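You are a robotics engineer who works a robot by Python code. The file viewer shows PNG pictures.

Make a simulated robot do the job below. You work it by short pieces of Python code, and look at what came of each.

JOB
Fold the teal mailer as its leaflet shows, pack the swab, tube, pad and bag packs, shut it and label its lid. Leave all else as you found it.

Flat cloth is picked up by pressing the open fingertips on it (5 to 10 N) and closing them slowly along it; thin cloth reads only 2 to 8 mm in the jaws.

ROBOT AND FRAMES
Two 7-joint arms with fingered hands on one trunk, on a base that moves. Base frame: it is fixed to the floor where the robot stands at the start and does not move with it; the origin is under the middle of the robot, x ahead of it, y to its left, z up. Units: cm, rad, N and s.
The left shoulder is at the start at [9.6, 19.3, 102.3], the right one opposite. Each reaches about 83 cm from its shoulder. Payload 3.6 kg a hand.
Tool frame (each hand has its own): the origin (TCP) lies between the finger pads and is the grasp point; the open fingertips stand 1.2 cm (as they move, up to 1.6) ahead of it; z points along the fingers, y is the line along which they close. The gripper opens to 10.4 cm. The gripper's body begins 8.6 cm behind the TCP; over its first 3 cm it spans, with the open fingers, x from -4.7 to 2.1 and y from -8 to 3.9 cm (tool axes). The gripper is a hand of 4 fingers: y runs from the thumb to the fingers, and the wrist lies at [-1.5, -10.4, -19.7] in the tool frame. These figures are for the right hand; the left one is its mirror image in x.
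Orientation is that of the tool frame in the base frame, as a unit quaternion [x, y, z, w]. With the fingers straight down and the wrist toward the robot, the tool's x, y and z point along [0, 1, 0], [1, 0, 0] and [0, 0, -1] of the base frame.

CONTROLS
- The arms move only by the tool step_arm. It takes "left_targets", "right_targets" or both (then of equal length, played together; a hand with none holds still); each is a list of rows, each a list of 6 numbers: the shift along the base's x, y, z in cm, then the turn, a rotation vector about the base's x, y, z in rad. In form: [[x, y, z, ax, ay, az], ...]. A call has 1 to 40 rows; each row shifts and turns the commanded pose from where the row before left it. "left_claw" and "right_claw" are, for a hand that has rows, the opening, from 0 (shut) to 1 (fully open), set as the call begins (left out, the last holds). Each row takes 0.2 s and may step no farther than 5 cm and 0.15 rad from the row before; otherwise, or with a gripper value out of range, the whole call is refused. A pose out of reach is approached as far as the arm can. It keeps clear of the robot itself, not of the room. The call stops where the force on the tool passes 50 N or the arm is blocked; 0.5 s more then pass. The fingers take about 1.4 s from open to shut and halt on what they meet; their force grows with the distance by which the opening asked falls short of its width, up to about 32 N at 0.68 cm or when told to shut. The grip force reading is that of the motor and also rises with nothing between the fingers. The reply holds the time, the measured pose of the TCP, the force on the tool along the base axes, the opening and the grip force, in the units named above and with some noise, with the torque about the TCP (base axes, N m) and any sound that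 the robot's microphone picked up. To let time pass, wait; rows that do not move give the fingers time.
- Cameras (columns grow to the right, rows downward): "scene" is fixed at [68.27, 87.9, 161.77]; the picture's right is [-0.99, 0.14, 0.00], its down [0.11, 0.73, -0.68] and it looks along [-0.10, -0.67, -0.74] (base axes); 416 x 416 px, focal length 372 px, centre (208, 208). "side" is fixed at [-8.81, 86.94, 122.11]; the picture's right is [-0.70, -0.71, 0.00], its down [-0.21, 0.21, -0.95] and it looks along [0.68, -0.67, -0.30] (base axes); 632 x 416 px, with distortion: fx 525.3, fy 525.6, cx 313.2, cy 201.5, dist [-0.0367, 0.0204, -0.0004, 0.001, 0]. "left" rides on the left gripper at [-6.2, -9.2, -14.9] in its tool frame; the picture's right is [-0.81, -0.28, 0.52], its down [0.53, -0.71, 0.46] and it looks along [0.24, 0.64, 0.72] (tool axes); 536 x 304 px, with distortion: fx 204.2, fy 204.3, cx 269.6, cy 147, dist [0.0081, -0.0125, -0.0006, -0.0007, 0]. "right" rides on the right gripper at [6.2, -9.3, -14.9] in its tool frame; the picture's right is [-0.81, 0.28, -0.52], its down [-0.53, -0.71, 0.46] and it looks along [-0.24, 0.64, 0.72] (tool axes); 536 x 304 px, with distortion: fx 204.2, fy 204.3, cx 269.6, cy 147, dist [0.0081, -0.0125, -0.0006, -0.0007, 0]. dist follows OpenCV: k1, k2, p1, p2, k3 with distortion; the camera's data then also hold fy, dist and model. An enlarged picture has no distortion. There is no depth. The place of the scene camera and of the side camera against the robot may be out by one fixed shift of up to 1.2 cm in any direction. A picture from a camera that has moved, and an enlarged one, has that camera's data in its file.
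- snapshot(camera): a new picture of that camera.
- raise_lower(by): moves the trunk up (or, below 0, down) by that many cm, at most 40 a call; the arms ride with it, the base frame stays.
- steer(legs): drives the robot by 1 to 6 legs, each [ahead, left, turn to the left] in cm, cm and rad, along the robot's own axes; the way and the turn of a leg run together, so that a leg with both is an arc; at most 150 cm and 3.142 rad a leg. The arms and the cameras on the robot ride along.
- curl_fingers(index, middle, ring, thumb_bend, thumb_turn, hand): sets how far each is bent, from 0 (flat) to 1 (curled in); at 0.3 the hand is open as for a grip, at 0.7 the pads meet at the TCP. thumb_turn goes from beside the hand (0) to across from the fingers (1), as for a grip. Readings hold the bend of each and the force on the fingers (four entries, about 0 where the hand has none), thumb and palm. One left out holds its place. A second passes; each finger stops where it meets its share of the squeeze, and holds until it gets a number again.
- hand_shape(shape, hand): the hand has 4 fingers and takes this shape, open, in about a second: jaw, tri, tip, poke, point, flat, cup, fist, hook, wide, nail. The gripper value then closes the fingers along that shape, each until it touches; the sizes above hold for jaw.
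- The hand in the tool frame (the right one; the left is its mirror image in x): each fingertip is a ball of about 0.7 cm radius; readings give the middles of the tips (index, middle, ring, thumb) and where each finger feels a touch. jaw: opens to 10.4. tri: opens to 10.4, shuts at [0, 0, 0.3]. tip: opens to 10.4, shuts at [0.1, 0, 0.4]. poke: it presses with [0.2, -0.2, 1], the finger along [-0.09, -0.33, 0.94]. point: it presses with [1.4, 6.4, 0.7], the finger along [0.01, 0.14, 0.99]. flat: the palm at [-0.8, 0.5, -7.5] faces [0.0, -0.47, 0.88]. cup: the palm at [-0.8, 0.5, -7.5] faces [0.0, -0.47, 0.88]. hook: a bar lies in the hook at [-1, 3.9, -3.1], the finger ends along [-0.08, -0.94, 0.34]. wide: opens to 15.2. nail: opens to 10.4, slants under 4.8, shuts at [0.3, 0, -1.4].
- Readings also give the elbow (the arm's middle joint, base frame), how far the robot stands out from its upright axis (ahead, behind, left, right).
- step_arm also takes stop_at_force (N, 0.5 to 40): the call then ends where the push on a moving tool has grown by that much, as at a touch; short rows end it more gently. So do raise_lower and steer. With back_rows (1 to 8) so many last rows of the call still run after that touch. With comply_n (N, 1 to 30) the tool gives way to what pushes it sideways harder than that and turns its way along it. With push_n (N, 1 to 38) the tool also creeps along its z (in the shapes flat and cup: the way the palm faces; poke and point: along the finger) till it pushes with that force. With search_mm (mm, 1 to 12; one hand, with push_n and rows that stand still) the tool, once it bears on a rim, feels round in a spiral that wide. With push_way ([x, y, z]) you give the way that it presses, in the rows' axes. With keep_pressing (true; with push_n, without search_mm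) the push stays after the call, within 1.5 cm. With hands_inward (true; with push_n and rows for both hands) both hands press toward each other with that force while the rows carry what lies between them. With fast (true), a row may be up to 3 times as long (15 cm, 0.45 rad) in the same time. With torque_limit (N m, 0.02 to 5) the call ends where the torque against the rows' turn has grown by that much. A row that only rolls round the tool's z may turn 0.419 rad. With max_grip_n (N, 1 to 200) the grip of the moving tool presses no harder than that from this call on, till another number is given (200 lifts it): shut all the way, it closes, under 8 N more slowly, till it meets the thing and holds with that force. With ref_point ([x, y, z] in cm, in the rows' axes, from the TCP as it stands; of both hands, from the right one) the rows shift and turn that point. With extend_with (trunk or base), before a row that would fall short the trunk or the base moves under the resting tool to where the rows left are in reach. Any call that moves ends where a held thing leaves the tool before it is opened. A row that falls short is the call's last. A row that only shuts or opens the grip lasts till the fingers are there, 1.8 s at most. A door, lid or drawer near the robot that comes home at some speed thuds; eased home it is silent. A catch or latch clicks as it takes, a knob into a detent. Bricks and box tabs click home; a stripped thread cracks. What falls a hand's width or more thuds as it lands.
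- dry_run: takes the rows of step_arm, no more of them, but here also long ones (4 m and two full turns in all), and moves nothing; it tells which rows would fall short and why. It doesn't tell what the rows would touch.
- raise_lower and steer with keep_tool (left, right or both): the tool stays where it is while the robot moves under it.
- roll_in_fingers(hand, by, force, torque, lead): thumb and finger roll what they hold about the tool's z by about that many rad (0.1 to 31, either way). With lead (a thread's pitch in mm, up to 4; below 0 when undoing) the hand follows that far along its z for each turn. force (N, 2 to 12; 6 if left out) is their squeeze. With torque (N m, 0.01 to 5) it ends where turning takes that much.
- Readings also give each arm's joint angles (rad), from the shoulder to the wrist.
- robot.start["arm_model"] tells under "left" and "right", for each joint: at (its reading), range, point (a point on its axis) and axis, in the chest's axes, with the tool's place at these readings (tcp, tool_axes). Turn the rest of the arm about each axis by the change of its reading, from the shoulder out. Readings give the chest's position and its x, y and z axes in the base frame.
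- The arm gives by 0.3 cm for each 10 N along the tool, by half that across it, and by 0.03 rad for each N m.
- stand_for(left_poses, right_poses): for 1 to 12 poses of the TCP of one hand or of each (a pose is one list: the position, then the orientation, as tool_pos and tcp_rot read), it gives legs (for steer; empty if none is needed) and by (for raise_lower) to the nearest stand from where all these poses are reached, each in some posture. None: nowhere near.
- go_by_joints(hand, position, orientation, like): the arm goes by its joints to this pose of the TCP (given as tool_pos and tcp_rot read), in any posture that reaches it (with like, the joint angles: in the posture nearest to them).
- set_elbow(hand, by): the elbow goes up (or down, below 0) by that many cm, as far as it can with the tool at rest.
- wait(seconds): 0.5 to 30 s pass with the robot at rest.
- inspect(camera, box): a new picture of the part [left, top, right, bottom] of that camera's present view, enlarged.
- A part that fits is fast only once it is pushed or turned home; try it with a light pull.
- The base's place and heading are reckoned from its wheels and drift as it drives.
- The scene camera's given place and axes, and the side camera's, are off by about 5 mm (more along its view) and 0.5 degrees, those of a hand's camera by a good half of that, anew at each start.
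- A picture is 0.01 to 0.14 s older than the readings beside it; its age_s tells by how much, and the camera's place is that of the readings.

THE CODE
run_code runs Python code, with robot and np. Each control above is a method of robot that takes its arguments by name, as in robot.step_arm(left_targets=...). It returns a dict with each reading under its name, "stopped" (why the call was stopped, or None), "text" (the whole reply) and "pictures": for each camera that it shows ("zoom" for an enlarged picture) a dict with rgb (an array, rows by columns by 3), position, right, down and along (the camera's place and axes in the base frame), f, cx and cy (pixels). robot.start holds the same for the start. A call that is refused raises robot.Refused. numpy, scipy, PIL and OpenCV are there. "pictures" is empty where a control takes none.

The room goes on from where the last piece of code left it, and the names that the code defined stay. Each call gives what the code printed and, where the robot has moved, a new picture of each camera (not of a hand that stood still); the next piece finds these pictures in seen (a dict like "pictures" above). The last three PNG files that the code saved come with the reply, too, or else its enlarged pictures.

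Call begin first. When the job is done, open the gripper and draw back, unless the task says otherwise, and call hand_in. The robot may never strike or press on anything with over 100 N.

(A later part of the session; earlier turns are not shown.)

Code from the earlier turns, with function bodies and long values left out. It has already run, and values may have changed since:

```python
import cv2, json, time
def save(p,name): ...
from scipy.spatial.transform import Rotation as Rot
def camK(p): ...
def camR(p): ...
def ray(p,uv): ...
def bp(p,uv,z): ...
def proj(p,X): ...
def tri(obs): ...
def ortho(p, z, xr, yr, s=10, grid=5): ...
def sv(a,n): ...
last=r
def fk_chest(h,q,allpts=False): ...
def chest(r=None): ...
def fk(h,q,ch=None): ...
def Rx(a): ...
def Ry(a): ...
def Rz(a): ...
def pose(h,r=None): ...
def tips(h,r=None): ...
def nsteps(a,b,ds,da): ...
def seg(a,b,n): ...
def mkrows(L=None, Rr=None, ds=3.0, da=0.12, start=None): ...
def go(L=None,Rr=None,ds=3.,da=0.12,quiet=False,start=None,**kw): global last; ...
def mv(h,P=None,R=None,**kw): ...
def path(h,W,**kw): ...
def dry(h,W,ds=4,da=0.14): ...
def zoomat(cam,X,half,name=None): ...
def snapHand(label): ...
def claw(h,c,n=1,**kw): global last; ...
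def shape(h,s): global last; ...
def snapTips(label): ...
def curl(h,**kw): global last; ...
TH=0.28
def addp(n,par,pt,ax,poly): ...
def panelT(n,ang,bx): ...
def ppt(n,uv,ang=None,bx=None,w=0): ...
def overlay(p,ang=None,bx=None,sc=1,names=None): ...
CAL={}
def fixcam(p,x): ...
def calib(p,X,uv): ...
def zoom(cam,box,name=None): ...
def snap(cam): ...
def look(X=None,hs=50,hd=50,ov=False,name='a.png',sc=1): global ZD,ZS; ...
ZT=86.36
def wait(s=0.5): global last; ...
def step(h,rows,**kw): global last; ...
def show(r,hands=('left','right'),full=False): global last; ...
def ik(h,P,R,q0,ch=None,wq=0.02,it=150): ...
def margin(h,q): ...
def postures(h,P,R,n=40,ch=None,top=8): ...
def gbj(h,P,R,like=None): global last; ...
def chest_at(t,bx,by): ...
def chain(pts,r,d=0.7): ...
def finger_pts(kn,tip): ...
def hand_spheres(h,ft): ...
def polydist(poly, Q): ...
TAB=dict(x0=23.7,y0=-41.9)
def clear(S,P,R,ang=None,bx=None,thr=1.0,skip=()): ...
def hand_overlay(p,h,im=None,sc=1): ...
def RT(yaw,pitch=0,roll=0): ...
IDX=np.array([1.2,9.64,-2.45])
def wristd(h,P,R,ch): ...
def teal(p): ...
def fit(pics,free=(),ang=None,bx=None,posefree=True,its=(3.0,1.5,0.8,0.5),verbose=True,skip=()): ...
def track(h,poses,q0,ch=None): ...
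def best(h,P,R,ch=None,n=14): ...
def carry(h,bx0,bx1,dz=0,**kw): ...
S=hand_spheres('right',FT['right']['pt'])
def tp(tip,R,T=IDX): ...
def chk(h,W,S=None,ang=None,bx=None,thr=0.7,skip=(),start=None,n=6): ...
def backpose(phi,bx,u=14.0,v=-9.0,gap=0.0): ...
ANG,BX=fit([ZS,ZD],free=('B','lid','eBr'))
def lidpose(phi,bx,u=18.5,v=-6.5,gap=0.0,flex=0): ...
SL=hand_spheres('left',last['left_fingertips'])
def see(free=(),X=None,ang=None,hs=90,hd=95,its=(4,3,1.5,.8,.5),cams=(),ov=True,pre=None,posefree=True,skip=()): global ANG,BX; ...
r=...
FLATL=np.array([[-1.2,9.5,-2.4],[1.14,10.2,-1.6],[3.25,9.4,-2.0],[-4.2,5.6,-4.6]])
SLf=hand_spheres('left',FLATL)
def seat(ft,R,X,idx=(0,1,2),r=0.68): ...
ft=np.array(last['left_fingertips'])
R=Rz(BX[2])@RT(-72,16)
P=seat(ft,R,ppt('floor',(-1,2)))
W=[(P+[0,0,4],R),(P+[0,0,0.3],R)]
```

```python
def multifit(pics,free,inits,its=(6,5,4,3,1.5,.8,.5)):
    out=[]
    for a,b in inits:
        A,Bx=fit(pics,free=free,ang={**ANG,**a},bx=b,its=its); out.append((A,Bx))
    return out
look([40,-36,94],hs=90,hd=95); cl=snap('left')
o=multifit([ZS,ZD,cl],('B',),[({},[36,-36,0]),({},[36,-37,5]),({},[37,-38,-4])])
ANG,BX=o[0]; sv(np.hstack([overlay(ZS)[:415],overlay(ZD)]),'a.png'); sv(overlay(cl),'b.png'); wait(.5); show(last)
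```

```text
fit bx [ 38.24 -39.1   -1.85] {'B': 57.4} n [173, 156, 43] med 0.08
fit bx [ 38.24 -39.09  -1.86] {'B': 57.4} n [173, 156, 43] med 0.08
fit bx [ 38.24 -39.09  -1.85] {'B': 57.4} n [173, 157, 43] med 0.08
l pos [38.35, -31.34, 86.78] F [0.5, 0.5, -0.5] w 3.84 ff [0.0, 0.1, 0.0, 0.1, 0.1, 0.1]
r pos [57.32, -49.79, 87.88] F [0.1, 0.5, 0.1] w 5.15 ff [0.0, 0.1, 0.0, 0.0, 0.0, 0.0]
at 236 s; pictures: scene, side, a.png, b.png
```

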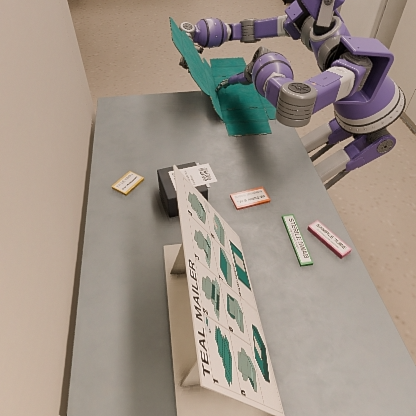

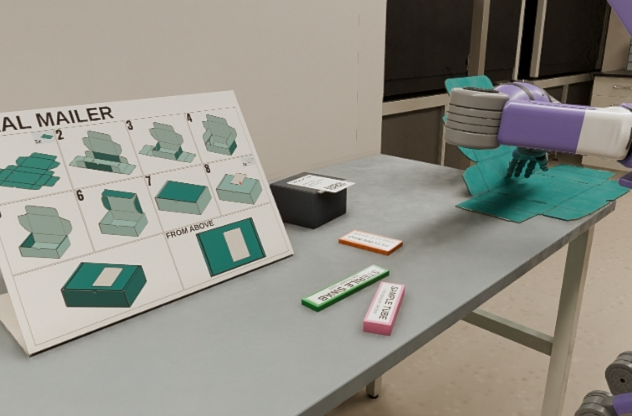

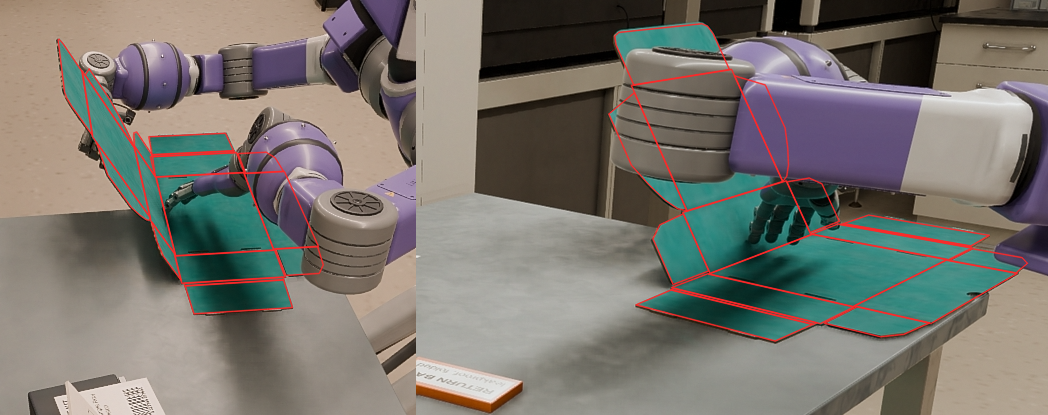

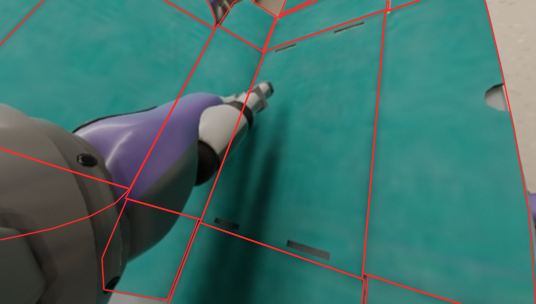

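```python
class Halt(Exception): pass
def go(L=None,Rr=None,ds=3.,da=0.12,quiet=False,start=None,**kw):
    global last
    rows=mkrows(L,Rr,ds,da,start); n=len(next(iter(rows.values()))); i=0
    import re
    while i<n:
        r=robot.step_arm(**{h+'_targets':v[i:i+40] for h,v in rows.items()},**kw); last=r
        if r['stopped'] and 'held thing left' in r['stopped'] and not HOLDING[0]:
            k=int(re.search(r'row (\d+)',r['stopped']).group(1)); print('(resume after release)')
            # re-plan to the pose that the stopped row aimed at
            for h in rows:
                P,R=START[h]
                for w in rows[h][:i+k]: P=P+w[:3]; R=Rot.from_rotvec(w[3:]).as_matrix()@R
                TG[h]=(P,R)
            fix=mkrows([TG['left']] if 'left' in rows else None,[TG['right']] if 'right' in rows else None,ds,da)
            r=robot.step_arm(**{h+'_targets':v for h,v in fix.items()},**kw); last=r; i+=k
            if not r['stopped']: continue
        if r['stopped'] or 'out of reach' in r['text']: break
        i+=40
    bad='out of reach' in r['text']
    if not quiet or r['stopped'] or bad: show(r,tuple(rows))
    if bad or (r['stopped'] and not SOFT[0]): raise Halt(r['stopped'] or 'short')
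    return r
HOLDING=[False]; SOFT=[False]; START={}; TG={}
_go=go
def go(L=None,Rr=None,soft=False,**kw):
    for h in ('left','right'): START[h]=(kw.get('start') or {}).get(h) or pose(h)
    SOFT[0]=soft
    return _go(L,Rr,**kw)
R=Rz(BX[2])@RT(-72,16); P=seat(ft,R,ppt('floor',(-1,3.5)))
W=[(pose('left')[0]+[-2,1,1.5],pose('left')[1]),(P+[0,0,2],R),(P+[0,0,0.2],R)]; chk('left',W,thr=0.6)
path('left',W,ds=1.5)
r=step('left',[[0]*6]*4,push_n=10,push_way=[0,0,-1],keep_pressing=True); show(r,['left'],True)
r=step('left',[[0.1,0.5,0,0,0,0]]*8+[[0]*6]*2,push_n=10,push_way=[0,0,-1],keep_pressing=True); show(r,['left'],True)
see(('B',),pre=('B',));
```

```text
seg 0 {}
 seg 1 {}
 seg 2 {'ring-floor': 0.2, 'index-floor': 0.3, 'middle-floor': 0.6, 'ring-TABLE': 0.5}
l pos [36.56, -30.29, 88.07] F [-0.1, -0.2, 0.2] w 3.85 ff [0.0, 0.0, 0.0, 0.0, 0.0, 0.1]
  >> left hand out of reach, approached as far as the arm can: row 3 (row 3: joint 4 at its end (1 is at the shoulder); short by 1.1 cm and 0.087 rad)
Traceback (most recent call last):
  File "code47", line 32, in <module>
    path('left',W,ds=1.5)
    ~~~~^^^^^^^^^^^^^^^^^
  File "code9", line 38, in path
    return go(**{('L' if h=='left' else 'Rr'):W},**kw)
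  File "code47", line 29, in go
    return _go(L,Rr,**kw)
  File "code47", line 22, in go
    if bad or (r['stopped'] and not SOFT[0]): raise Halt(r['stopped'] or 'short')
                                              ^^^^^^^^^^^^^^^^^^^^^^^^^^^^^^^^^^^
Halt: short
at 237 s; pictures: scene, left, side
```

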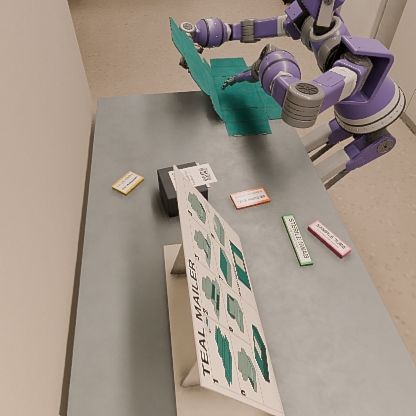

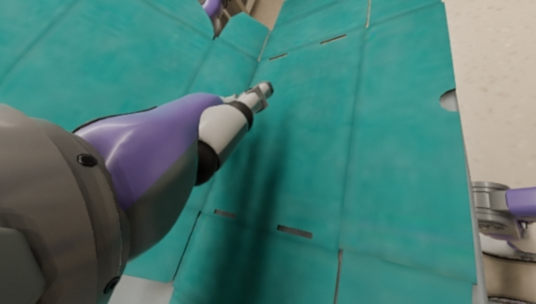

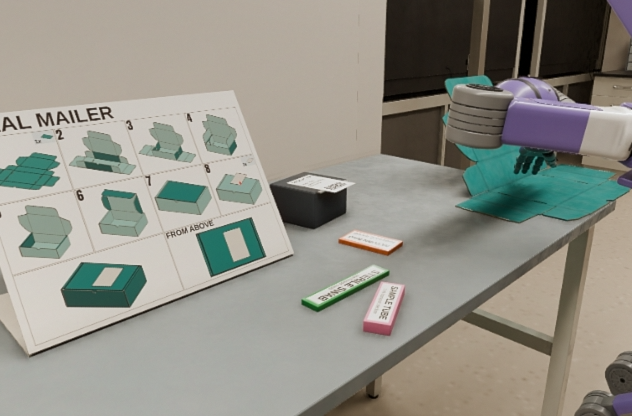

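```python
R=RT(-85,16); P=seat(ft,R,ppt('floor',(-1,3.5)))
W=[(P+[0,0,3],R),(P+[0,0,0.2],R)]; chk('left',W,thr=0.6); t=dry('left',W); print(t); assert 'every row' in t
path('left',W,ds=1.5)
r=step('left',[[0]*6]*4,push_n=10,push_way=[0,0,-1],keep_pressing=True); show(r,['left'],True)
r=step('left',[[0.1,0.5,0,0,0,0]]*8+[[0]*6]*2,push_n=10,push_way=[0,0,-1],keep_pressing=True); show(r,['left'],True)
see(('B',),pre=('B',));
```

```text
seg 0 {}
 seg 1 {'index-floor': 0.3, 'middle-floor': 0.6, 'ring-floor': 0.2, 'ring-TABLE': 0.5}
every row is in reach
left fingertips at the last pose, as now bent (base frame): [[35.0, -35.3, 87.4], [37.3, -36.3, 87.6], [39.3, -34.9, 87.3], [31.7, -31.5, 89.2]]
l pos [35.47, -27.26, 83.09] F [-0.2, 0.8, -0.1] w 3.85 ff [0.0, 0.1, 0.0, 0.0, 0.0, 0.1]
l pos [35.52, -27.24, 82.36] F [-0.2, -0.6, 8.8] w 3.82 ff [3.2, 0.5, 5.5, 0.0, 0.0, 0.1]
   tips [[35.3, -35.3, 86.8], [37.4, -36.4, 86.9], [39.3, -35.1, 86.7], [31.8, -31.5, 88.4]] bend [0.06, 0.03, 0.06, 0.32, 0.01] J [2.06, 1.15, -1.75, 2.39, 1.69, -0.5, -0.46] elb [24.26, 14.6, 103.66]
  >> left_touch: [[-0.95, 8.85, -1.27], [1.15, 10.01, -0.93], [3.06, 8.96, -1.24], -]
l pos [36.28, -23.41, 82.31] F [-0.7, -2.8, 11.7] w 3.82 ff [5.2, 0.8, 6.0, 0.1, 0.0, 0.0]
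   tips [[35.9, -31.6, 86.8], [38.1, -32.5, 86.8], [40.1, -31.3, 86.7], [32.5, -27.7, 88.3]] bend [0.05, 0.04, 0.07, 0.32, 0.01] J [2.01, 1.27, -1.69, 2.34, 1.93, -0.57, -0.77] elb [20.58, 16.24, 103.46]
  >> left_touch: [[-1.13, 8.89, -1.34], [1.09, 9.97, -1.01], [3.14, 8.9, -1.34], -]
fit bx [ 38.67 -35.57  -5.06] {'B': 58.4} n [198, 187] med 0.1
at 242 s; pictures: scene, left, side, a.png
```

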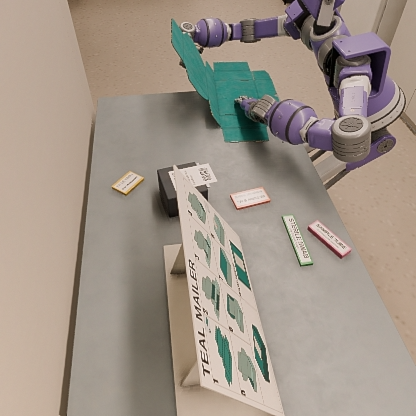

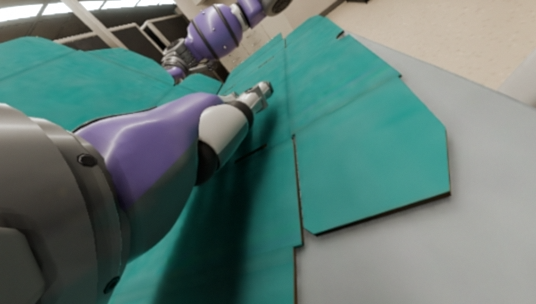

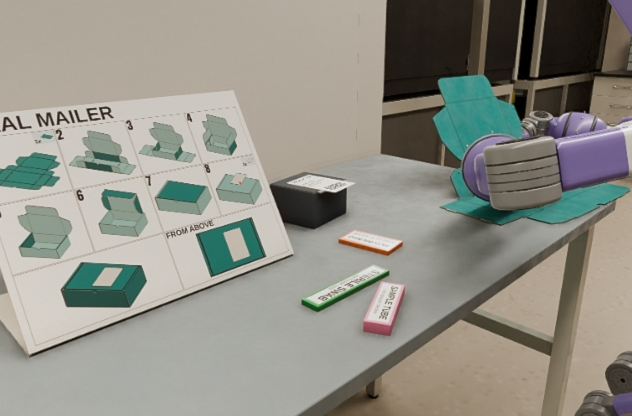

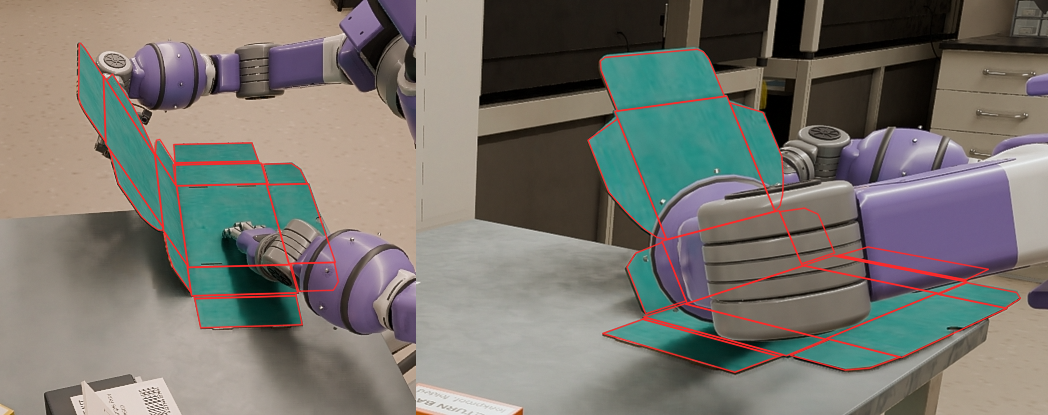

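```python
r=step('left',[[0]*6]*3,push_n=15,push_way=[0,0,-1],keep_pressing=True); show(r,['left'])
SL=hand_spheres('left',last['left_fingertips'])
print([c for c in clear(SL,*pose('left'),{'B':132,'lid':6},BX,2,skip=('floor',)) if c[1]!='TABLE'])
def lidpose(phi,bx,u=19,v=-3,gap=0.0):
    f=min(max(phi,0),140)/90
    R=RT(90+bx[2]+2+12*f,52-18*f,-45*f)
    tip=ppt('B',(u,v),{'B':phi},bx,w=-(TH+0.7+gap)); return tip-R@IDX,R
for phi in (60,90,110,130,140):
    P,R=lidpose(phi,BX); print(phi,P,clear(S,P,R,{'B':phi},BX,0.8))
W=[lidpose(52,BX)]; chk('right',W); t=dry('right',W+[lidpose(p,BX) for p in (60,90,110,130,140)]); print(t); assert 'every row' in t
path('right',W,ds=1,quiet=True)
for seq in ((60,70,80,90,100),(110,120),(130,)):
    r=path('right',[lidpose(p,BX) for p in seq],ds=0.8,stop_at_force=10); show(r)
see(('B','lid'),ang={'B':122,'lid':5},pre=('B',));
```

```text
l pos [36.15, -23.42, 82.13] F [0.3, -2.5, 14.1] w 3.82 ff [4.4, 0.0, 10.0, 0.1, 0.0, 0.0]
  >> left_touch: [[-0.96, 9.06, -1.32], -, [3.16, 8.93, -1.28], -]
[('thumb', 'F', 1.3), ('thumb', 'Sl', 1.6), ('thenar', 'Sl', 1.3)]
60 [ 58.18 -45.17  89.13] [('index', 'lid', -0.3)]
90 [ 54.25 -44.93  93.11] [('index', 'lid', -0.2)]
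110 [ 51.02 -44.69  94.17] [('index', 'lid', -0.1)]
130 [ 47.84 -44.48  93.9 ] [('index', 'lid', -0.1)]
140 [ 46.41 -44.41  93.3 ] [('index', 'lid', -0.1)]
 seg 0 {'index-lid': 0.0, 'index-Dr': 0.3}
every row is in reach
right fingertips at the last pose, as now bent (base frame): [[38.2, -38.6, 94.3], [42.9, -48.5, 96.0], [43.3, -48.8, 97.5], [42.0, -44.0, 92.9]]
r pos [52.63, -44.73, 93.64] F [1.4, -0.5, 1.1] w 4.74 ff [1.3, 0.0, 0.0, 0.0, 0.0, 0.0]
  >> right_touch: [[1.97, 9.62, -2.72], -, -, -]
l pos [36.25, -23.44, 82.06] F [-1.1, 0.6, 15.5] w 3.97 ff [0.0, 4.7, 10.7, 0.1, 0.0, 0.0]
r pos [52.63, -44.73, 93.64] F [1.4, -0.5, 1.1] w 4.74 ff [1.3, 0.0, 0.0, 0.0, 0.0, 0.0]
  >> left_touch: [-, [1.09, 10.08, -1.02], [3.14, 8.95, -1.45], -]
  >> right_touch: [[1.97, 9.62, -2.72], -, -, -]
r pos [49.36, -44.62, 94.14] F [2.0, 0.1, 0.6] w 5.39 ff [1.8, 0.1, 0.0, 0.0, 0.1, 0.2]
  >> right_touch: [[1.53, 10.39, -3.11], -, -, -]
l pos [36.39, -23.43, 81.91] F [-2.0, -0.3, 14.8] w 3.97 ff [0.0, 2.0, 13.3, 0.1, 0.0, 0.0]
r pos [49.36, -44.62, 94.14] F [2.0, 0.1, 0.6] w 5.39 ff [1.8, 0.1, 0.0, 0.0, 0.1, 0.2]
  >> left_touch: [-, [1.03, 10.1, -1.13], [3.04, 9.14, -1.42], -]
  >> right_touch: [[1.53, 10.39, -3.11], -, -, -]
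r pos [47.98, -44.44, 93.99] F [1.4, 1.6, 1.2] w 5.42 ff [1.9, 0.0, 0.0, 0.0, 0.1, 0.0]
  >> right_touch: [[1.7, 10.76, -2.75], -, -, -]
l pos [36.4, -23.4, 81.87] F [-0.6, 0.0, 15.1] w 3.97 ff [0.1, 2.1, 12.4, 0.0, 0.1, 0.0]
r pos [47.98, -44.44, 93.99] F [1.4, 1.6, 1.2] w 5.42 ff [1.9, 0.0, 0.0, 0.0, 0.1, 0.0]
  >> left_touch: [-, [1.01, 10.12, -1.25], [3.1, 9.08, -1.44], -]
  >> right_touch: [[1.7, 10.76, -2.75], -, -, -]
fit bx [ 38.68 -35.75  -5.08] {'B': 128.0, 'lid': 5.2} n [241, 192] med 0.1
at 253 s; pictures: scene, right, left, side, a.png
```

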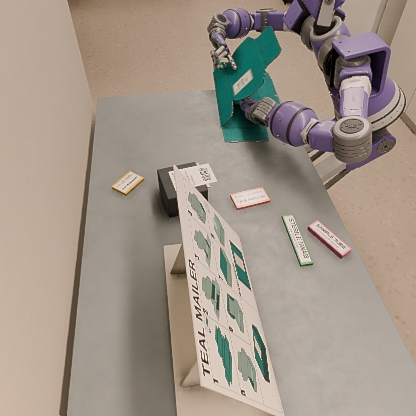

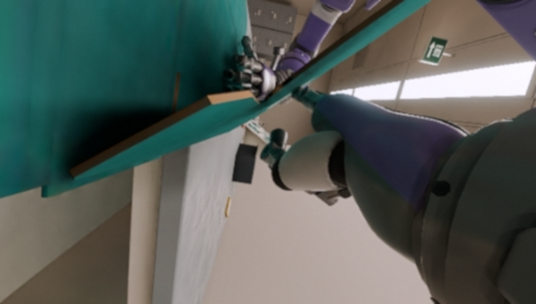

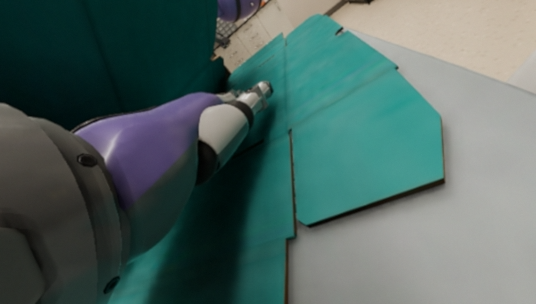

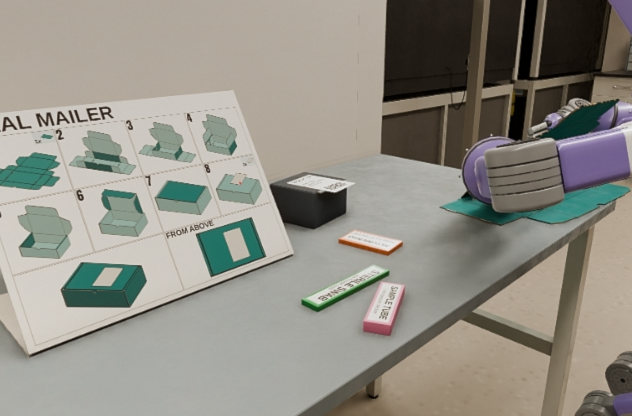

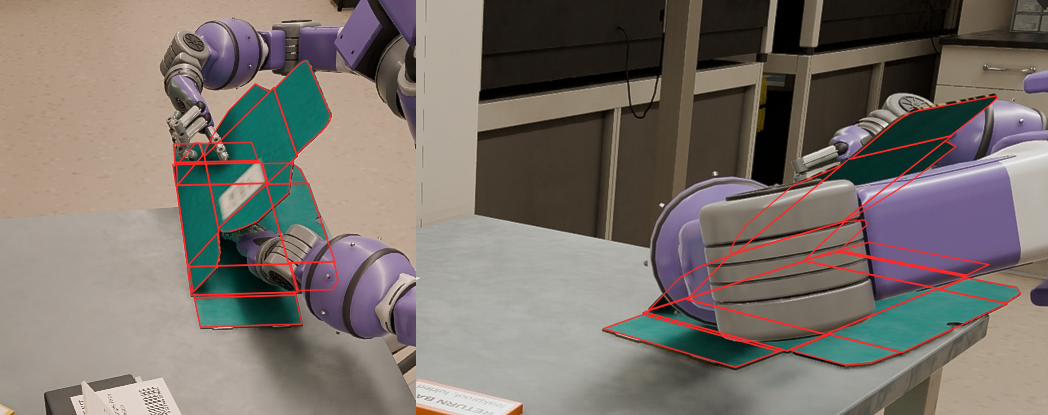

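```python
zoomat('scene',ppt('lid',(23,3)),35,'b.png')
path('right',[lidpose(p,BX) for p in (120,105,90,78)],ds=0.8,quiet=True); wait(0.8); show(last,['right'])
see(('B','lid'),ang={'B':88,'lid':0},pre=('B',));
```

```text
r pos [55.82, -45.14, 91.86] F [-0.8, -0.7, -0.1] w 5.14 ff [0.1, 0.0, 0.1, 0.0, 0.1, 0.0]
fit bx [ 38.72 -35.74  -5.27] {'B': 85.3, 'lid': 2.6} n [285, 205] med 0.11
at 257 s; pictures: scene, right, side, b.png, a.png
```

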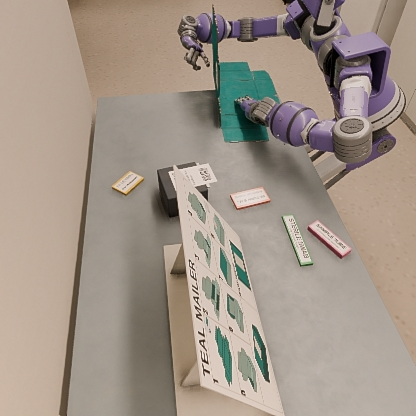

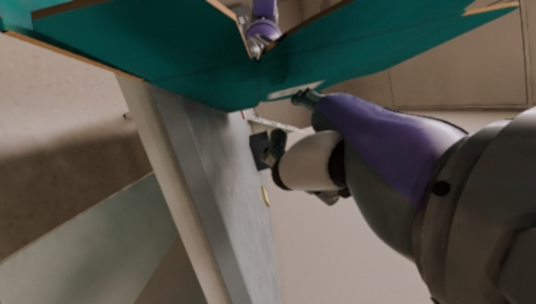

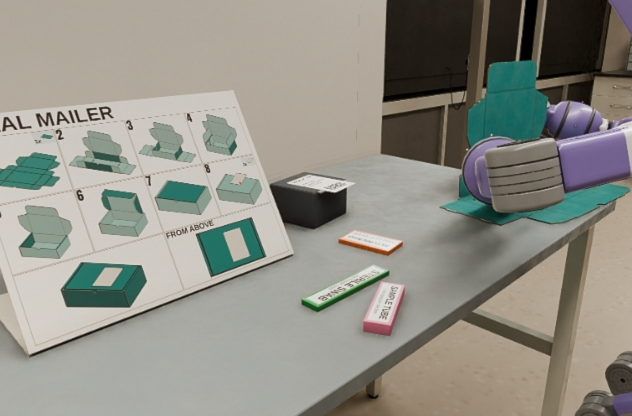

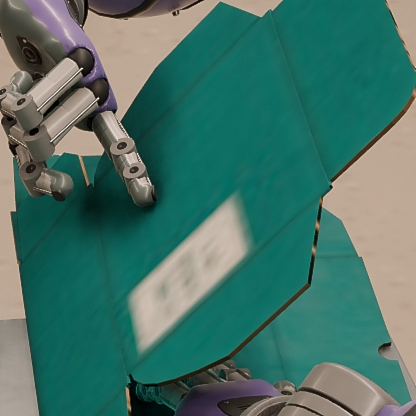

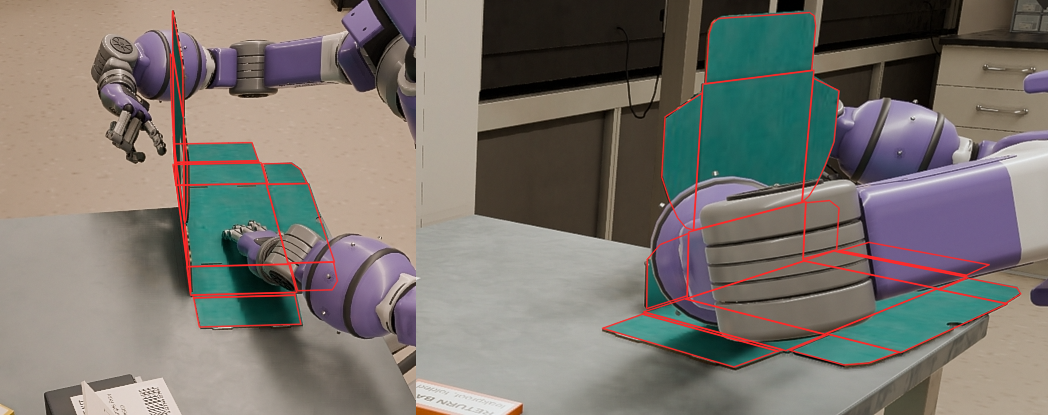

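```python
P,R=pose('right'); W=[(P+[2,-20,2],R),tp([44,-66,98],RT(60,35))]; chk('right',W); t=dry('right',W); print(t); assert 'every row' in t
path('right',W,ds=2.5,quiet=True)
P,R=pose('left'); mv('left',P+[0,0,2],R,ds=1,quiet=True)
r=robot.steer(legs=[[-10,0,0]],keep_tool='left'); show(r,full=True); print(r['robot x, y, heading'],r['text'][-300:])
def frontpose(phi,bx,u=-14.1,v=-10.3,gap=0.0,yaw0=62):
    f=min(max(phi,0),140)/90
    R=RT(yaw0+bx[2]-8*f,52-22*f,25*f)
    tip=ppt('F',(u,v),{'F':phi},bx,w=-(TH+0.7+gap)); return tip-R@IDX,R
for phi in (-10,0,30,60,90,110,135):
    P,R=frontpose(phi,BX); print(phi,P,clear(S,P,R,{**ANG,'F':max(phi,0)},BX,0.8),best('right',P,R,n=6))
```

```text
seg 0 {}
 seg 1 {}
every row is in reach
right fingertips at the last pose, as now bent (base frame): [[44.1, -66.1, 98.0], [40.8, -76.2, 94.9], [41.9, -77.4, 95.0], [40.8, -70.6, 94.4]]
l pos [36.5, -23.19, 83.21] F [0.0, 0.1, -0.9] w 3.95 ff [0.0, 0.0, 0.0, 0.0, 0.0, 0.0]
   tips [[36.2, -32.0, 88.5], [38.4, -32.4, 87.6], [40.4, -31.2, 87.2], [32.9, -27.7, 89.2]] bend [0.0, 0.03, 0.07, 0.32, 0.01] J [2.05, 1.06, -1.6, 1.97, 2.14, -0.74, -0.92] elb [16.64, 13.26, 103.0]
r pos [31.96, -72.44, 90.55] F [-0.2, 0.5, -0.3] w 5.14 ff [0.0, 0.0, 0.1, 0.0, 0.0, 0.0]
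   tips [[34.2, -66.3, 98.2], [30.9, -76.2, 94.8], [32.0, -77.5, 95.1], [30.9, -70.7, 94.5]] bend [0.0, 1.0, 1.0, 0.98, 0.87] J [1.01, 1.86, -0.87, 1.59, 0.12, 1.18, 1.2] elb [-1.63, -81.44, 112.15]
[-10.17, -31.6, -0.003] 75, 1.204]
right_elbow: [-1.63, -81.44, 112.15]
trunk travel left (down, up): [-28.3, 25.3]
robot x, y, heading: [-10.17, -31.6, -0.003]
stands out: [51.8, 28.7, 51.7, 63.9]
chest position: [-2.42, -31.95, 106.61]
chest axes: [[0.8179, 0.0005, -0.5753], [-0.0006, 1.0, 0.0], [0.5753, 0.0004, 0.8179]]
-10 [ 22.81 -48.73  75.2 ] [('index', 'F', 0.8)] (0.36, array([-0.23,  0.86,  0.17,  2.15, -0.49,  0.7 ,  1.1 ]), array([-13.79, -75.18,  90.04]))
0 [ 22.54 -48.71  76.28] [('index', 'F', -0.3), ('index', 'eFr', -0.2)] (0.32, array([-0.27,  0.87,  0.21,  2.19, -0.48,  0.68,  1.11]), array([-14.11, -75.46,  90.77]))
30 [ 21.03 -48.86  80.03] [('index', 'F', -0.1), ('index', 'eFr', 0.0)] (0.12, array([-0.66,  1.1 ,  0.52,  2.39, -0.19,  0.45,  1.09]), array([-12.4 , -79.65,  99.3 ]))
60 [ 21.3  -49.06  83.47] [('index', 'F', 0.0), ('index', 'eFr', 0.3)] (0.01, array([ 0.8 ,  1.92, -1.12,  2.5 , -2.23, -0.54, -2.8 ]), array([ -1.07, -81.41, 113.81]))
90 [ 22.9  -49.32  85.81] [('index', 'F', -0.0), ('index', 'eFr', 0.5)] (0.03, array([ 0.67,  2.03, -0.83,  2.49, -2.28, -0.48, -2.4 ]), array([  0.53, -80.07, 117.6 ]))
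110 [ 24.34 -49.52  86.52] [('index', 'F', 0.0), ('index', 'eFr', 0.6)] (0.09, array([ 0.54,  2.09, -0.63,  2.43, -2.36, -0.49, -2.11]), array([  2.63, -79.2 , 119.12]))
135 [ 26.1  -49.79  86.41] [('index', 'F', 0.0), ('index', 'eFr', 0.7), ('ring', 'eFr', -0.1), ('ring', 'Sr', 0.3), ('palm', 'eFr', 0.8)] (0.2, array([ 0.36,  2.12, -0.42,  2.31, -2.5 , -0.54, -1.78]), array([  5.67, -78.48, 119.49]))
at 264 s; pictures: scene, right, left, side
```

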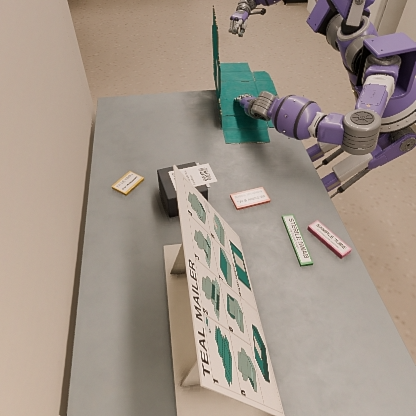

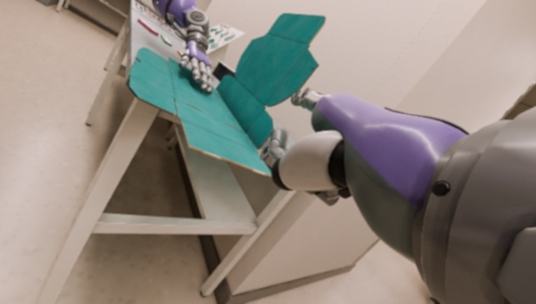

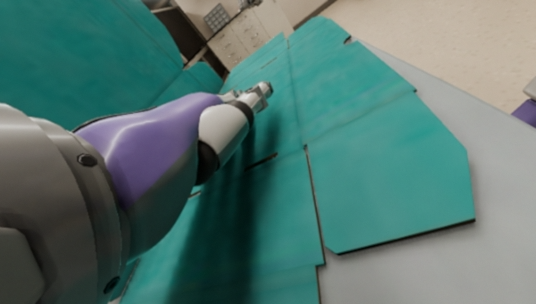

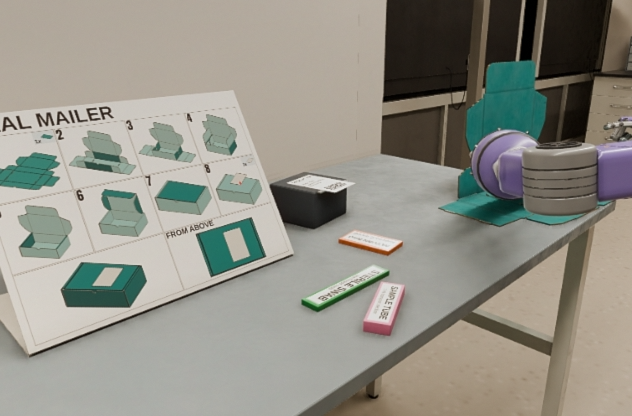

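```python
mv('right',pose('right')[0]+[6,0,-6],None,quiet=True)
r=robot.steer(legs=[[-6,0,0]],keep_tool='left'); last=r
r=robot.raise_lower(by=6,keep_tool='left'); show(r); print(r['robot x, y, heading'],r['trunk travel left (down, up)'])
curl('left',index=0.06,middle=0.03,ring=0.07)
see(('B',),ov=False); cl=snap('left'); cr=snap('right'); fit([cl],free=('B',)); fit([cr],free=('B',)); 
p=zoomat('scene',tips('left')[1],30); q=zoomat('scene',tips('right')[0],30)
def tipov(p,sc=1):
    im=p['rgb'].copy()
    for h in ('left','right'):
        for t in tips(h):
            u,v=proj(p,t)[0]; z=(t-p['position'])@np.array(p['along'])
            if z>1: cv2.circle(im,(int(u*16),int(v*16)),int(16*0.7*p['f']/z),(255,255,0),1,cv2.LINE_AA,4)
    return im
sv(np.hstack([tipov(p),tipov(q)]),'a.png'); sv(np.vstack([overlay(cl),overlay(cr)]),'b.png')
for phi in (-10,0,30,60,90,110,135):
    P,R=frontpose(phi,BX); print(phi,best('right',P,R,n=6))
```

```text
l pos [36.27, -23.16, 83.16] F [-0.2, 0.0, -0.7] w 3.95 ff [0.1, 0.0, 0.0, 0.1, 0.0, 0.1]
r pos [32.01, -72.3, 90.64] F [-0.5, -0.5, -0.3] w 5.14 ff [0.1, 0.1, 0.1, 0.1, 0.0, 0.0]
[-15.91, -32.02, 0.0] [-34.3, 19.3]
fit bx [ 38.67 -35.    -5.23] {'B': 85.3} n [286, 163] med 0.11
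fit bx [ 38.47 -34.59  -4.96] {'B': 88.1} n [106] med 0.06
fit bx [ 38.27 -34.32  -4.72] {'B': 85.2} n [206] med 0.08
-10 (0.66, array([ 0.14,  0.85, -0.17,  1.85, -0.49,  0.71,  1.07]), array([-13.6 , -74.28,  90.68]))
0 (0.62, array([ 0.11,  0.87, -0.15,  1.9 , -0.48,  0.69,  1.08]), array([-13.91, -74.76,  91.33]))
30 (0.39, array([-0.02,  1.17, -0.13,  2.13, -0.18,  0.42,  1.08]), array([-12.14, -79.78,  98.98]))
60 (0.27, array([ 0.86,  1.57, -1.07,  2.24, -2.53, -0.34, -2.49]), array([ -5.59, -82.4 , 108.99]))
90 (0.28, array([-0.83,  1.57,  0.81,  2.23, -0.11,  0.27,  1.66]), array([ -5.27, -82.4 , 109.43]))
110 (0.35, array([-0.72,  1.64,  0.77,  2.17, -0.31,  0.33,  2.03]), array([ -3.21, -82.2 , 110.18]))
135 (0.48, array([ 0.56,  1.14, -0.17,  2.04,  1.97, -0.83, -0.27]), array([ -4.78, -79.29,  97.46]))
at 270 s; pictures: scene, side, a.png, b.png
```

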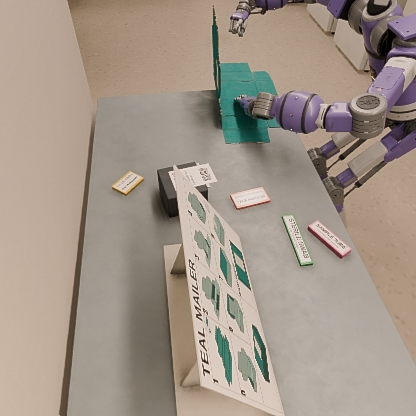

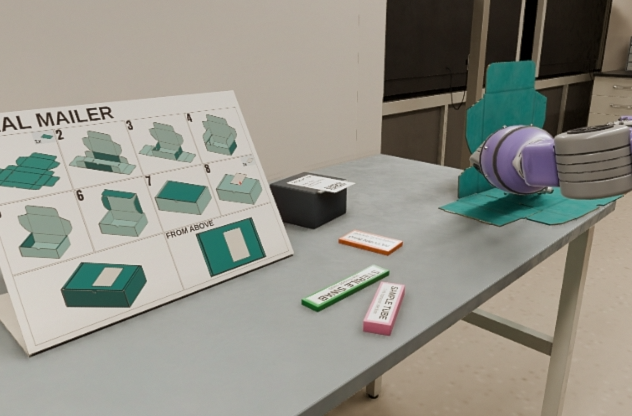

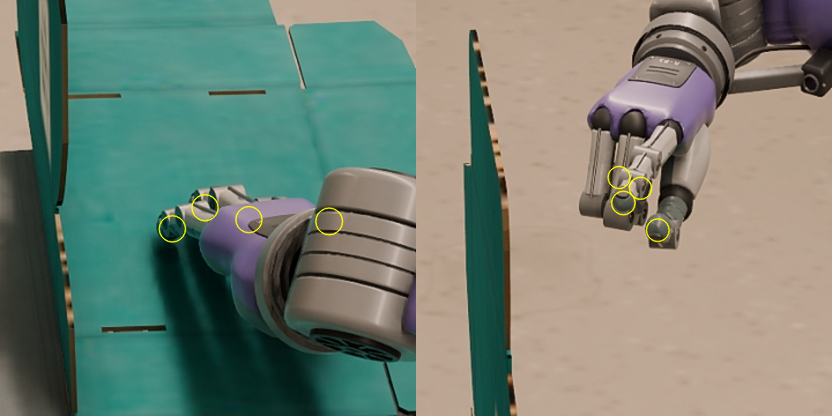

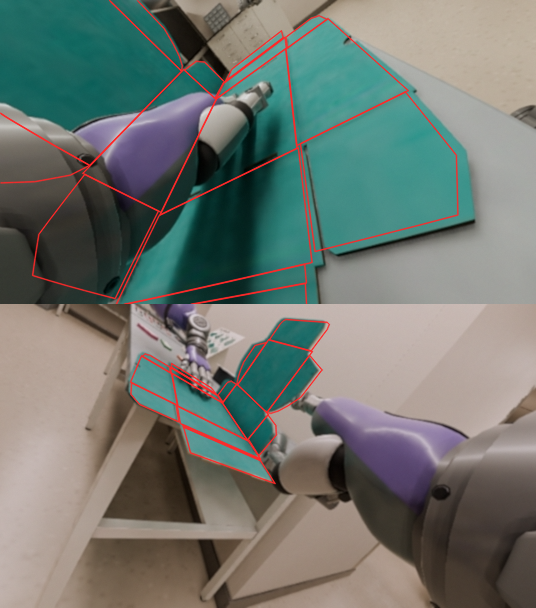

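```python
def shiftcal(dx,dy):
    for k in CAL: CAL[k][:2]+=[dx,dy]
    TAB['x0']+=dx; TAB['y0']+=dy; BX[0]+=dx; BX[1]+=dy
shiftcal(-0.2,0.4)
def hold(h='left',n=15,rows=4):
    r=step(h,[[0]*6]*rows,push_n=n,push_way=[0,0,-1],keep_pressing=True); show(r,[h]); return r
def run(h,W,thr=0.7,check=True,extra=(),**kw):
    if check: chk(h,W,thr=thr)
    t=dry(h,list(W)+list(extra))
    if 'every row' not in t: print(t); raise Halt('dry')
    return path(h,W,**kw)
ft=np.array(last['left_fingertips']); R=RT(-85,16); P=seat(ft,R,ppt('floor',(-0.5,2.5)))
path('left',[(P+[0,0,1.2],R),(P+[0,0,0.1],R)],ds=1,quiet=True); hold()
P0,R0f=frontpose(0,BX,gap=1.5)
W=[tp([24,-66,95],RT(57,45)),tp([21,-62,83],RT(57,50)),(P0,R0f)]
run('right',W,extra=[frontpose(p,BX) for p in (0,20,45,70)],ds=2)
for seq in ((0,10,20,30),(40,50,60,70)):
    r=path('right',[frontpose(p,BX) for p in seq],ds=0.7,stop_at_force=10); show(r)
see(('F','B'),ang={'F':58},pre=('F',));
```

```text
l pos [36.53, -23.8, 82.42] F [-1.2, -0.4, 13.3] w 3.86 ff [5.9, 1.2, 6.6, 0.0, 0.1, 0.0]
  >> left_touch: [[-1.06, 8.79, -1.17], [1.18, 9.93, -0.89], [3.2, 8.9, -1.2], -]
 seg 0 {}
 seg 1 {}
 seg 2 {}
r pos [22.35, -47.73, 74.76] F [-0.8, 0.4, 0.4] w 5.14 ff [0.1, 0.1, 0.0, 0.0, 0.0, 0.1]
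r pos [20.51, -47.8, 80.09] F [-3.2, -1.5, -3.7] w 4.34 ff [3.9, 0.0, 0.0, 0.0, 0.1, 0.0]
  >> right_touch: [[0.67, 9.1, -1.99], -, -, -]
l pos [36.55, -23.72, 82.19] F [-0.2, 0.9, 14.6] w 3.89 ff [5.3, 0.0, 9.3, 0.0, 0.0, 0.0]
r pos [20.51, -47.8, 80.09] F [-3.2, -1.5, -3.7] w 4.34 ff [3.9, 0.0, 0.0, 0.0, 0.1, 0.0]
  >> left_touch: [[-1.0, 8.97, -1.28], -, [3.18, 8.89, -1.18], -]
  >> right_touch: [[0.67, 9.1, -1.99], -, -, -]
r pos [21.54, -47.92, 84.53] F [-2.7, 0.6, -3.2] w 4.64 ff [4.7, 0.0, 0.1, 0.1, 0.1, 0.1]
  >> right_touch: [[0.48, 9.75, -1.67], -, -, -]
l pos [36.79, -23.88, 82.17] F [2.9, -2.5, 13.6] w 3.97 ff [4.9, 0.0, 8.8, 0.0, 0.0, 0.0]
r pos [21.54, -47.92, 84.53] F [-2.7, 0.6, -3.2] w 4.64 ff [4.7, 0.0, 0.1, 0.1, 0.1, 0.1]
  >> left_touch: [[-0.8, 8.92, -1.29], -, [3.31, 8.85, -1.27], -]
  >> right_touch: [[0.48, 9.75, -1.67], -, -, -]
fit bx [ 39.19 -34.89  -1.63] {'F': 58.3, 'B': 84.8} n [277, 145] med 0.1
at 283 s; pictures: scene, right, left, side, a.png
```

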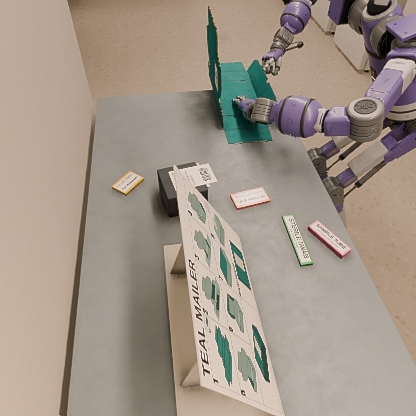

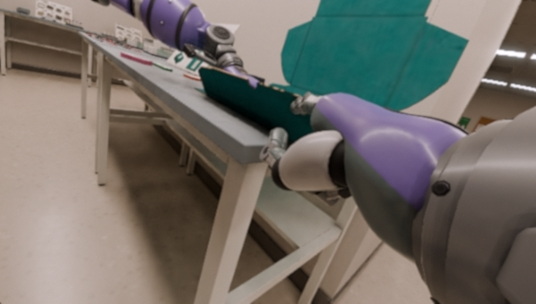

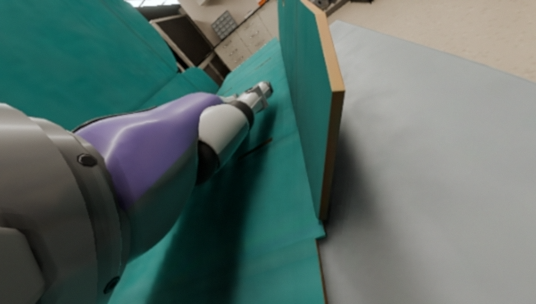

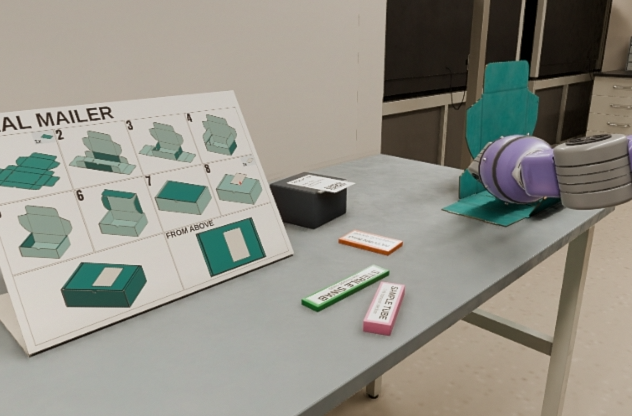

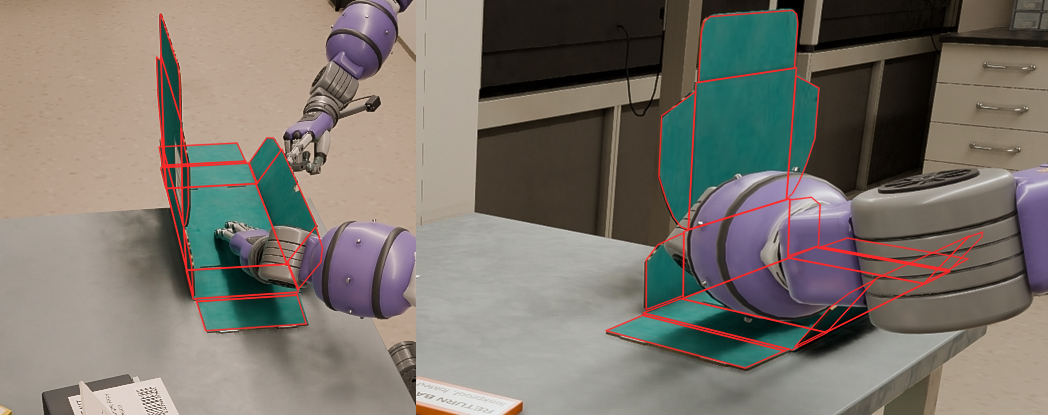

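```python
path('right',[frontpose(p,BX) for p in (55,40,25,15)],ds=1,quiet=True); wait(0.5)
see(('F','B'),ang={'F':28},pre=('F',))
ft2=ft.copy(); ft2[3]=[-3.2,3.8,-4.0]
for yaw in (-90,-84):
  for pitch in (8,15):
    for u in (2,3,4):
      for nm,f in (('flat',ft),):
        R=Rz(BX[2])@RT(yaw,pitch); P=seat(f,R,ppt('floor',(u,-0.5)))
        c=[c for c in clear(hand_spheres('left',f),P,R,{'B':86,'F':133},BX,1.5,skip=('floor','Sl')) if c[1]!='TABLE']
        print(yaw,pitch,u,nm,np.round(P+R@[1.5,-10.4,-19.7]),sorted(c,key=lambda a:a[2])[:4])
def frontpose(phi,bx,u=-14.0,v=-2.8,gap=0.0,yaw0=50):
    f=min(max(phi-25,0),115)/105
    R=RT(yaw0+bx[2]-10*f,46-32*f,0)
    tip=ppt('F',(u,v),{'F':phi},bx,w=-(TH+0.7+gap)); return tip-R@IDX,R
for phi in (20,30,60,90,110,135):
    P,R=frontpose(phi,BX); print(phi,P,clear(S,P,R,{**ANG,'F':max(phi,28)},BX,0.8))
print(dry('right',[frontpose(p,BX) for p in (20,30,60,90,110,135,142)]))
```

```text
fit bx [ 38.99 -34.74  -2.25] {'F': 29.9, 'B': 84.7} n [275, 149] med 0.11
-90 8 2 flat [ 42. -13. 102.] [('thumb', 'F', 0.6), ('thenar', 'F', 0.8), ('thenar', 'eFl', 1.5)]
-90 8 3 flat [ 43. -13. 102.] [('thumb', 'F', 1.4), ('wrist', 'Dl', 1.4)]
-90 8 4 flat [ 44. -13. 102.] [('wrist', 'Dl', 0.5), ('palm', 'B', 0.6), ('palm', 'eBl', 0.6), ('palm', 'Dl', 0.6)]
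-90 15 2 flat [ 42. -12. 100.] [('thumb', 'F', 1.0), ('thenar', 'F', 1.3)]
-90 15 3 flat [ 43. -12. 100.] [('palm', 'eBl', 1.4)]
-90 15 4 flat [ 44. -12. 100.] [('palm', 'eBl', 0.5), ('palm', 'B', 0.7), ('wrist', 'eBl', 0.9), ('ring', 'B', 1.0)]
-84 8 2 flat [ 40. -13. 102.] [('thenar', 'F', -0.1), ('thumb', 'F', 0.1), ('thenar', 'eFl', 0.5), ('palm', 'F', 1.0)]
-84 8 3 flat [ 41. -13. 102.] [('thumb', 'F', 0.9), ('thenar', 'F', 0.9), ('thenar', 'eFl', 1.4)]
-84 8 4 flat [ 42. -13. 102.] [('ring', 'B', 1.1)]
-84 15 2 flat [ 40. -12. 100.] [('thenar', 'F', 0.3), ('palm', 'F', 0.4), ('palm', 'eFl', 0.4), ('thenar', 'eFl', 0.5)]
-84 15 3 flat [ 41. -12. 100.] [('thenar', 'F', 1.1), ('thenar', 'eFl', 1.3), ('palm', 'F', 1.3), ('palm', 'eFl', 1.3)]
-84 15 4 flat [ 42. -12. 100.] [('ring', 'B', 1.1)]
20 [ 22.5  -41.45  78.91] [('index', 'TABLE', 0.8)]
30 [ 22.61 -41.6   80.08] [('index', 'F', 0.0)]
60 [ 23.35 -42.44  83.62] [('index', 'F', 0.0), ('thumb', 'TABLE', 0.7)]
90 [ 25.19 -43.11  86.06] [('index', 'F', 0.0)]
110 [ 26.66 -43.44  86.86] [('index', 'F', -0.0)]
135 [ 28.35 -43.7   86.93] [('index', 'F', 0.0)]
every row is in reach
right fingertips at the last pose, as now bent (base frame): [[35.2, -37.4, 91.1], [27.9, -45.6, 92.3], [28.5, -47.1, 92.7], [29.6, -40.9, 90.0]]
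at 286 s; pictures: scene, right, side, a.png
```

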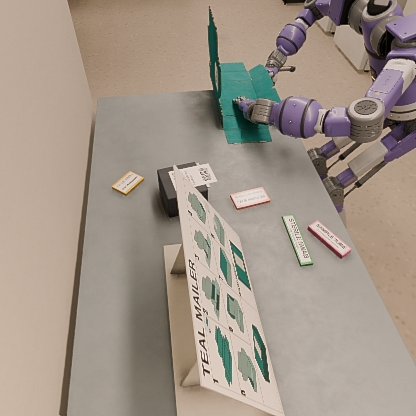

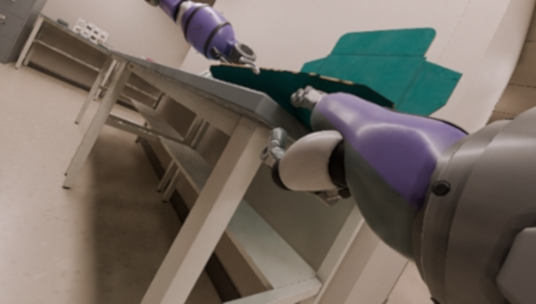

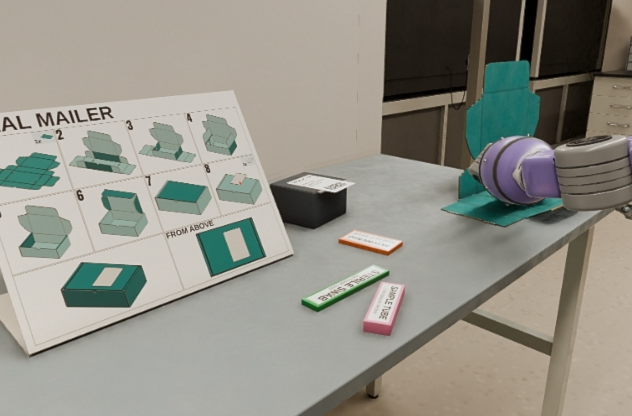

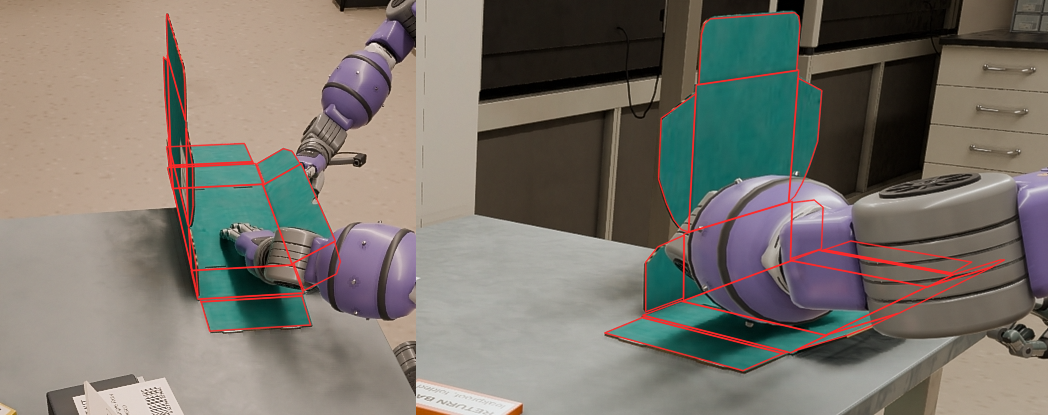

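```python
P,R=pose('left'); mv('left',P+[0,0,2],R,ds=1,quiet=True); curl('left',index=0.06,middle=0.05,ring=0.05); ft=np.array(last['left_fingertips'])
R=Rz(BX[2])@RT(-88,14); P=seat(ft,R,ppt('floor',(3.0,-0.5)))
run('left',[(P+[0,0,1.5],R),(P+[0,0,0.1],R)],thr=0.1,ds=1,quiet=True); hold(n=18)
def frontpose(phi,bx,u=-14.0,v=-2.8,gap=0.0,yaw0=45):
    f=min(max(phi-25,0),115)/105
    R=RT(yaw0+bx[2]-8*f,44-34*f,0)
    tip=ppt('F',(u,v),{'F':phi},bx,w=-(TH+0.7+gap)); return tip-R@IDX,R
P,R=frontpose(23,BX); W=[(pose('right')[0]+[-2,0,0.5],pose('right')[1]),(P+[-2,0,0],R),(P,R)]
run('right',W,ds=1,quiet=True); chk('right',[frontpose(p,BX) for p in (40,60,80,100)],skip=('F','eFr'))
for seq in ((30,40,50,60,70),(80,90,100,110),(120,130)):
    r=path('right',[frontpose(p,BX) for p in seq],ds=0.7,stop_at_force=10); show(r)
see(('F','B'),ang={'F':122},pre=('F',));
```

```text
seg 0 {}
 seg 1 {'middle-floor': 0.1}
l pos [40.98, -27.21, 82.69] F [-1.8, -1.7, 14.4] w 3.86 ff [4.8, 9.9, 0.4, 0.0, 0.1, 0.1]
  >> left_touch: [[-1.04, 8.7, -1.17], [1.1, 9.8, -0.88], [3.08, 8.91, -1.07], -]
 seg 0 {}
 seg 1 {}
 seg 2 {}
 seg 0 {}
 seg 1 {}
 seg 2 {}
 seg 3 {}
r pos [22.57, -42.02, 83.36] F [-3.8, 1.4, -4.0] w 4.99 ff [4.3, 0.1, 0.0, 0.0, 0.0, 0.0]
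  >> right_touch: [[0.86, 10.25, -2.2], -, -, -]
  >> right hand out of reach, approached as far as the arm can: row 8 (row 8: joint 4 at its end (1 is at the shoulder); short by 0.6 cm and 0.035 rad)
Traceback (most recent call last):
  File "code55", line 11, in <module>
    r=path('right',[frontpose(p,BX) for p in seq],ds=0.7,stop_at_force=10); show(r)
  File "code9", line 38, in path
    return go(**{('L' if h=='left' else 'Rr'):W},**kw)
  File "code47", line 29, in go
    return _go(L,Rr,**kw)
  File "code47", line 22, in go
    if bad or (r['stopped'] and not SOFT[0]): raise Halt(r['stopped'] or 'short')
                                              ^^^^^^^^^^^^^^^^^^^^^^^^^^^^^^^^^^^
Halt: short
at 297 s; pictures: scene, right, left, side
```

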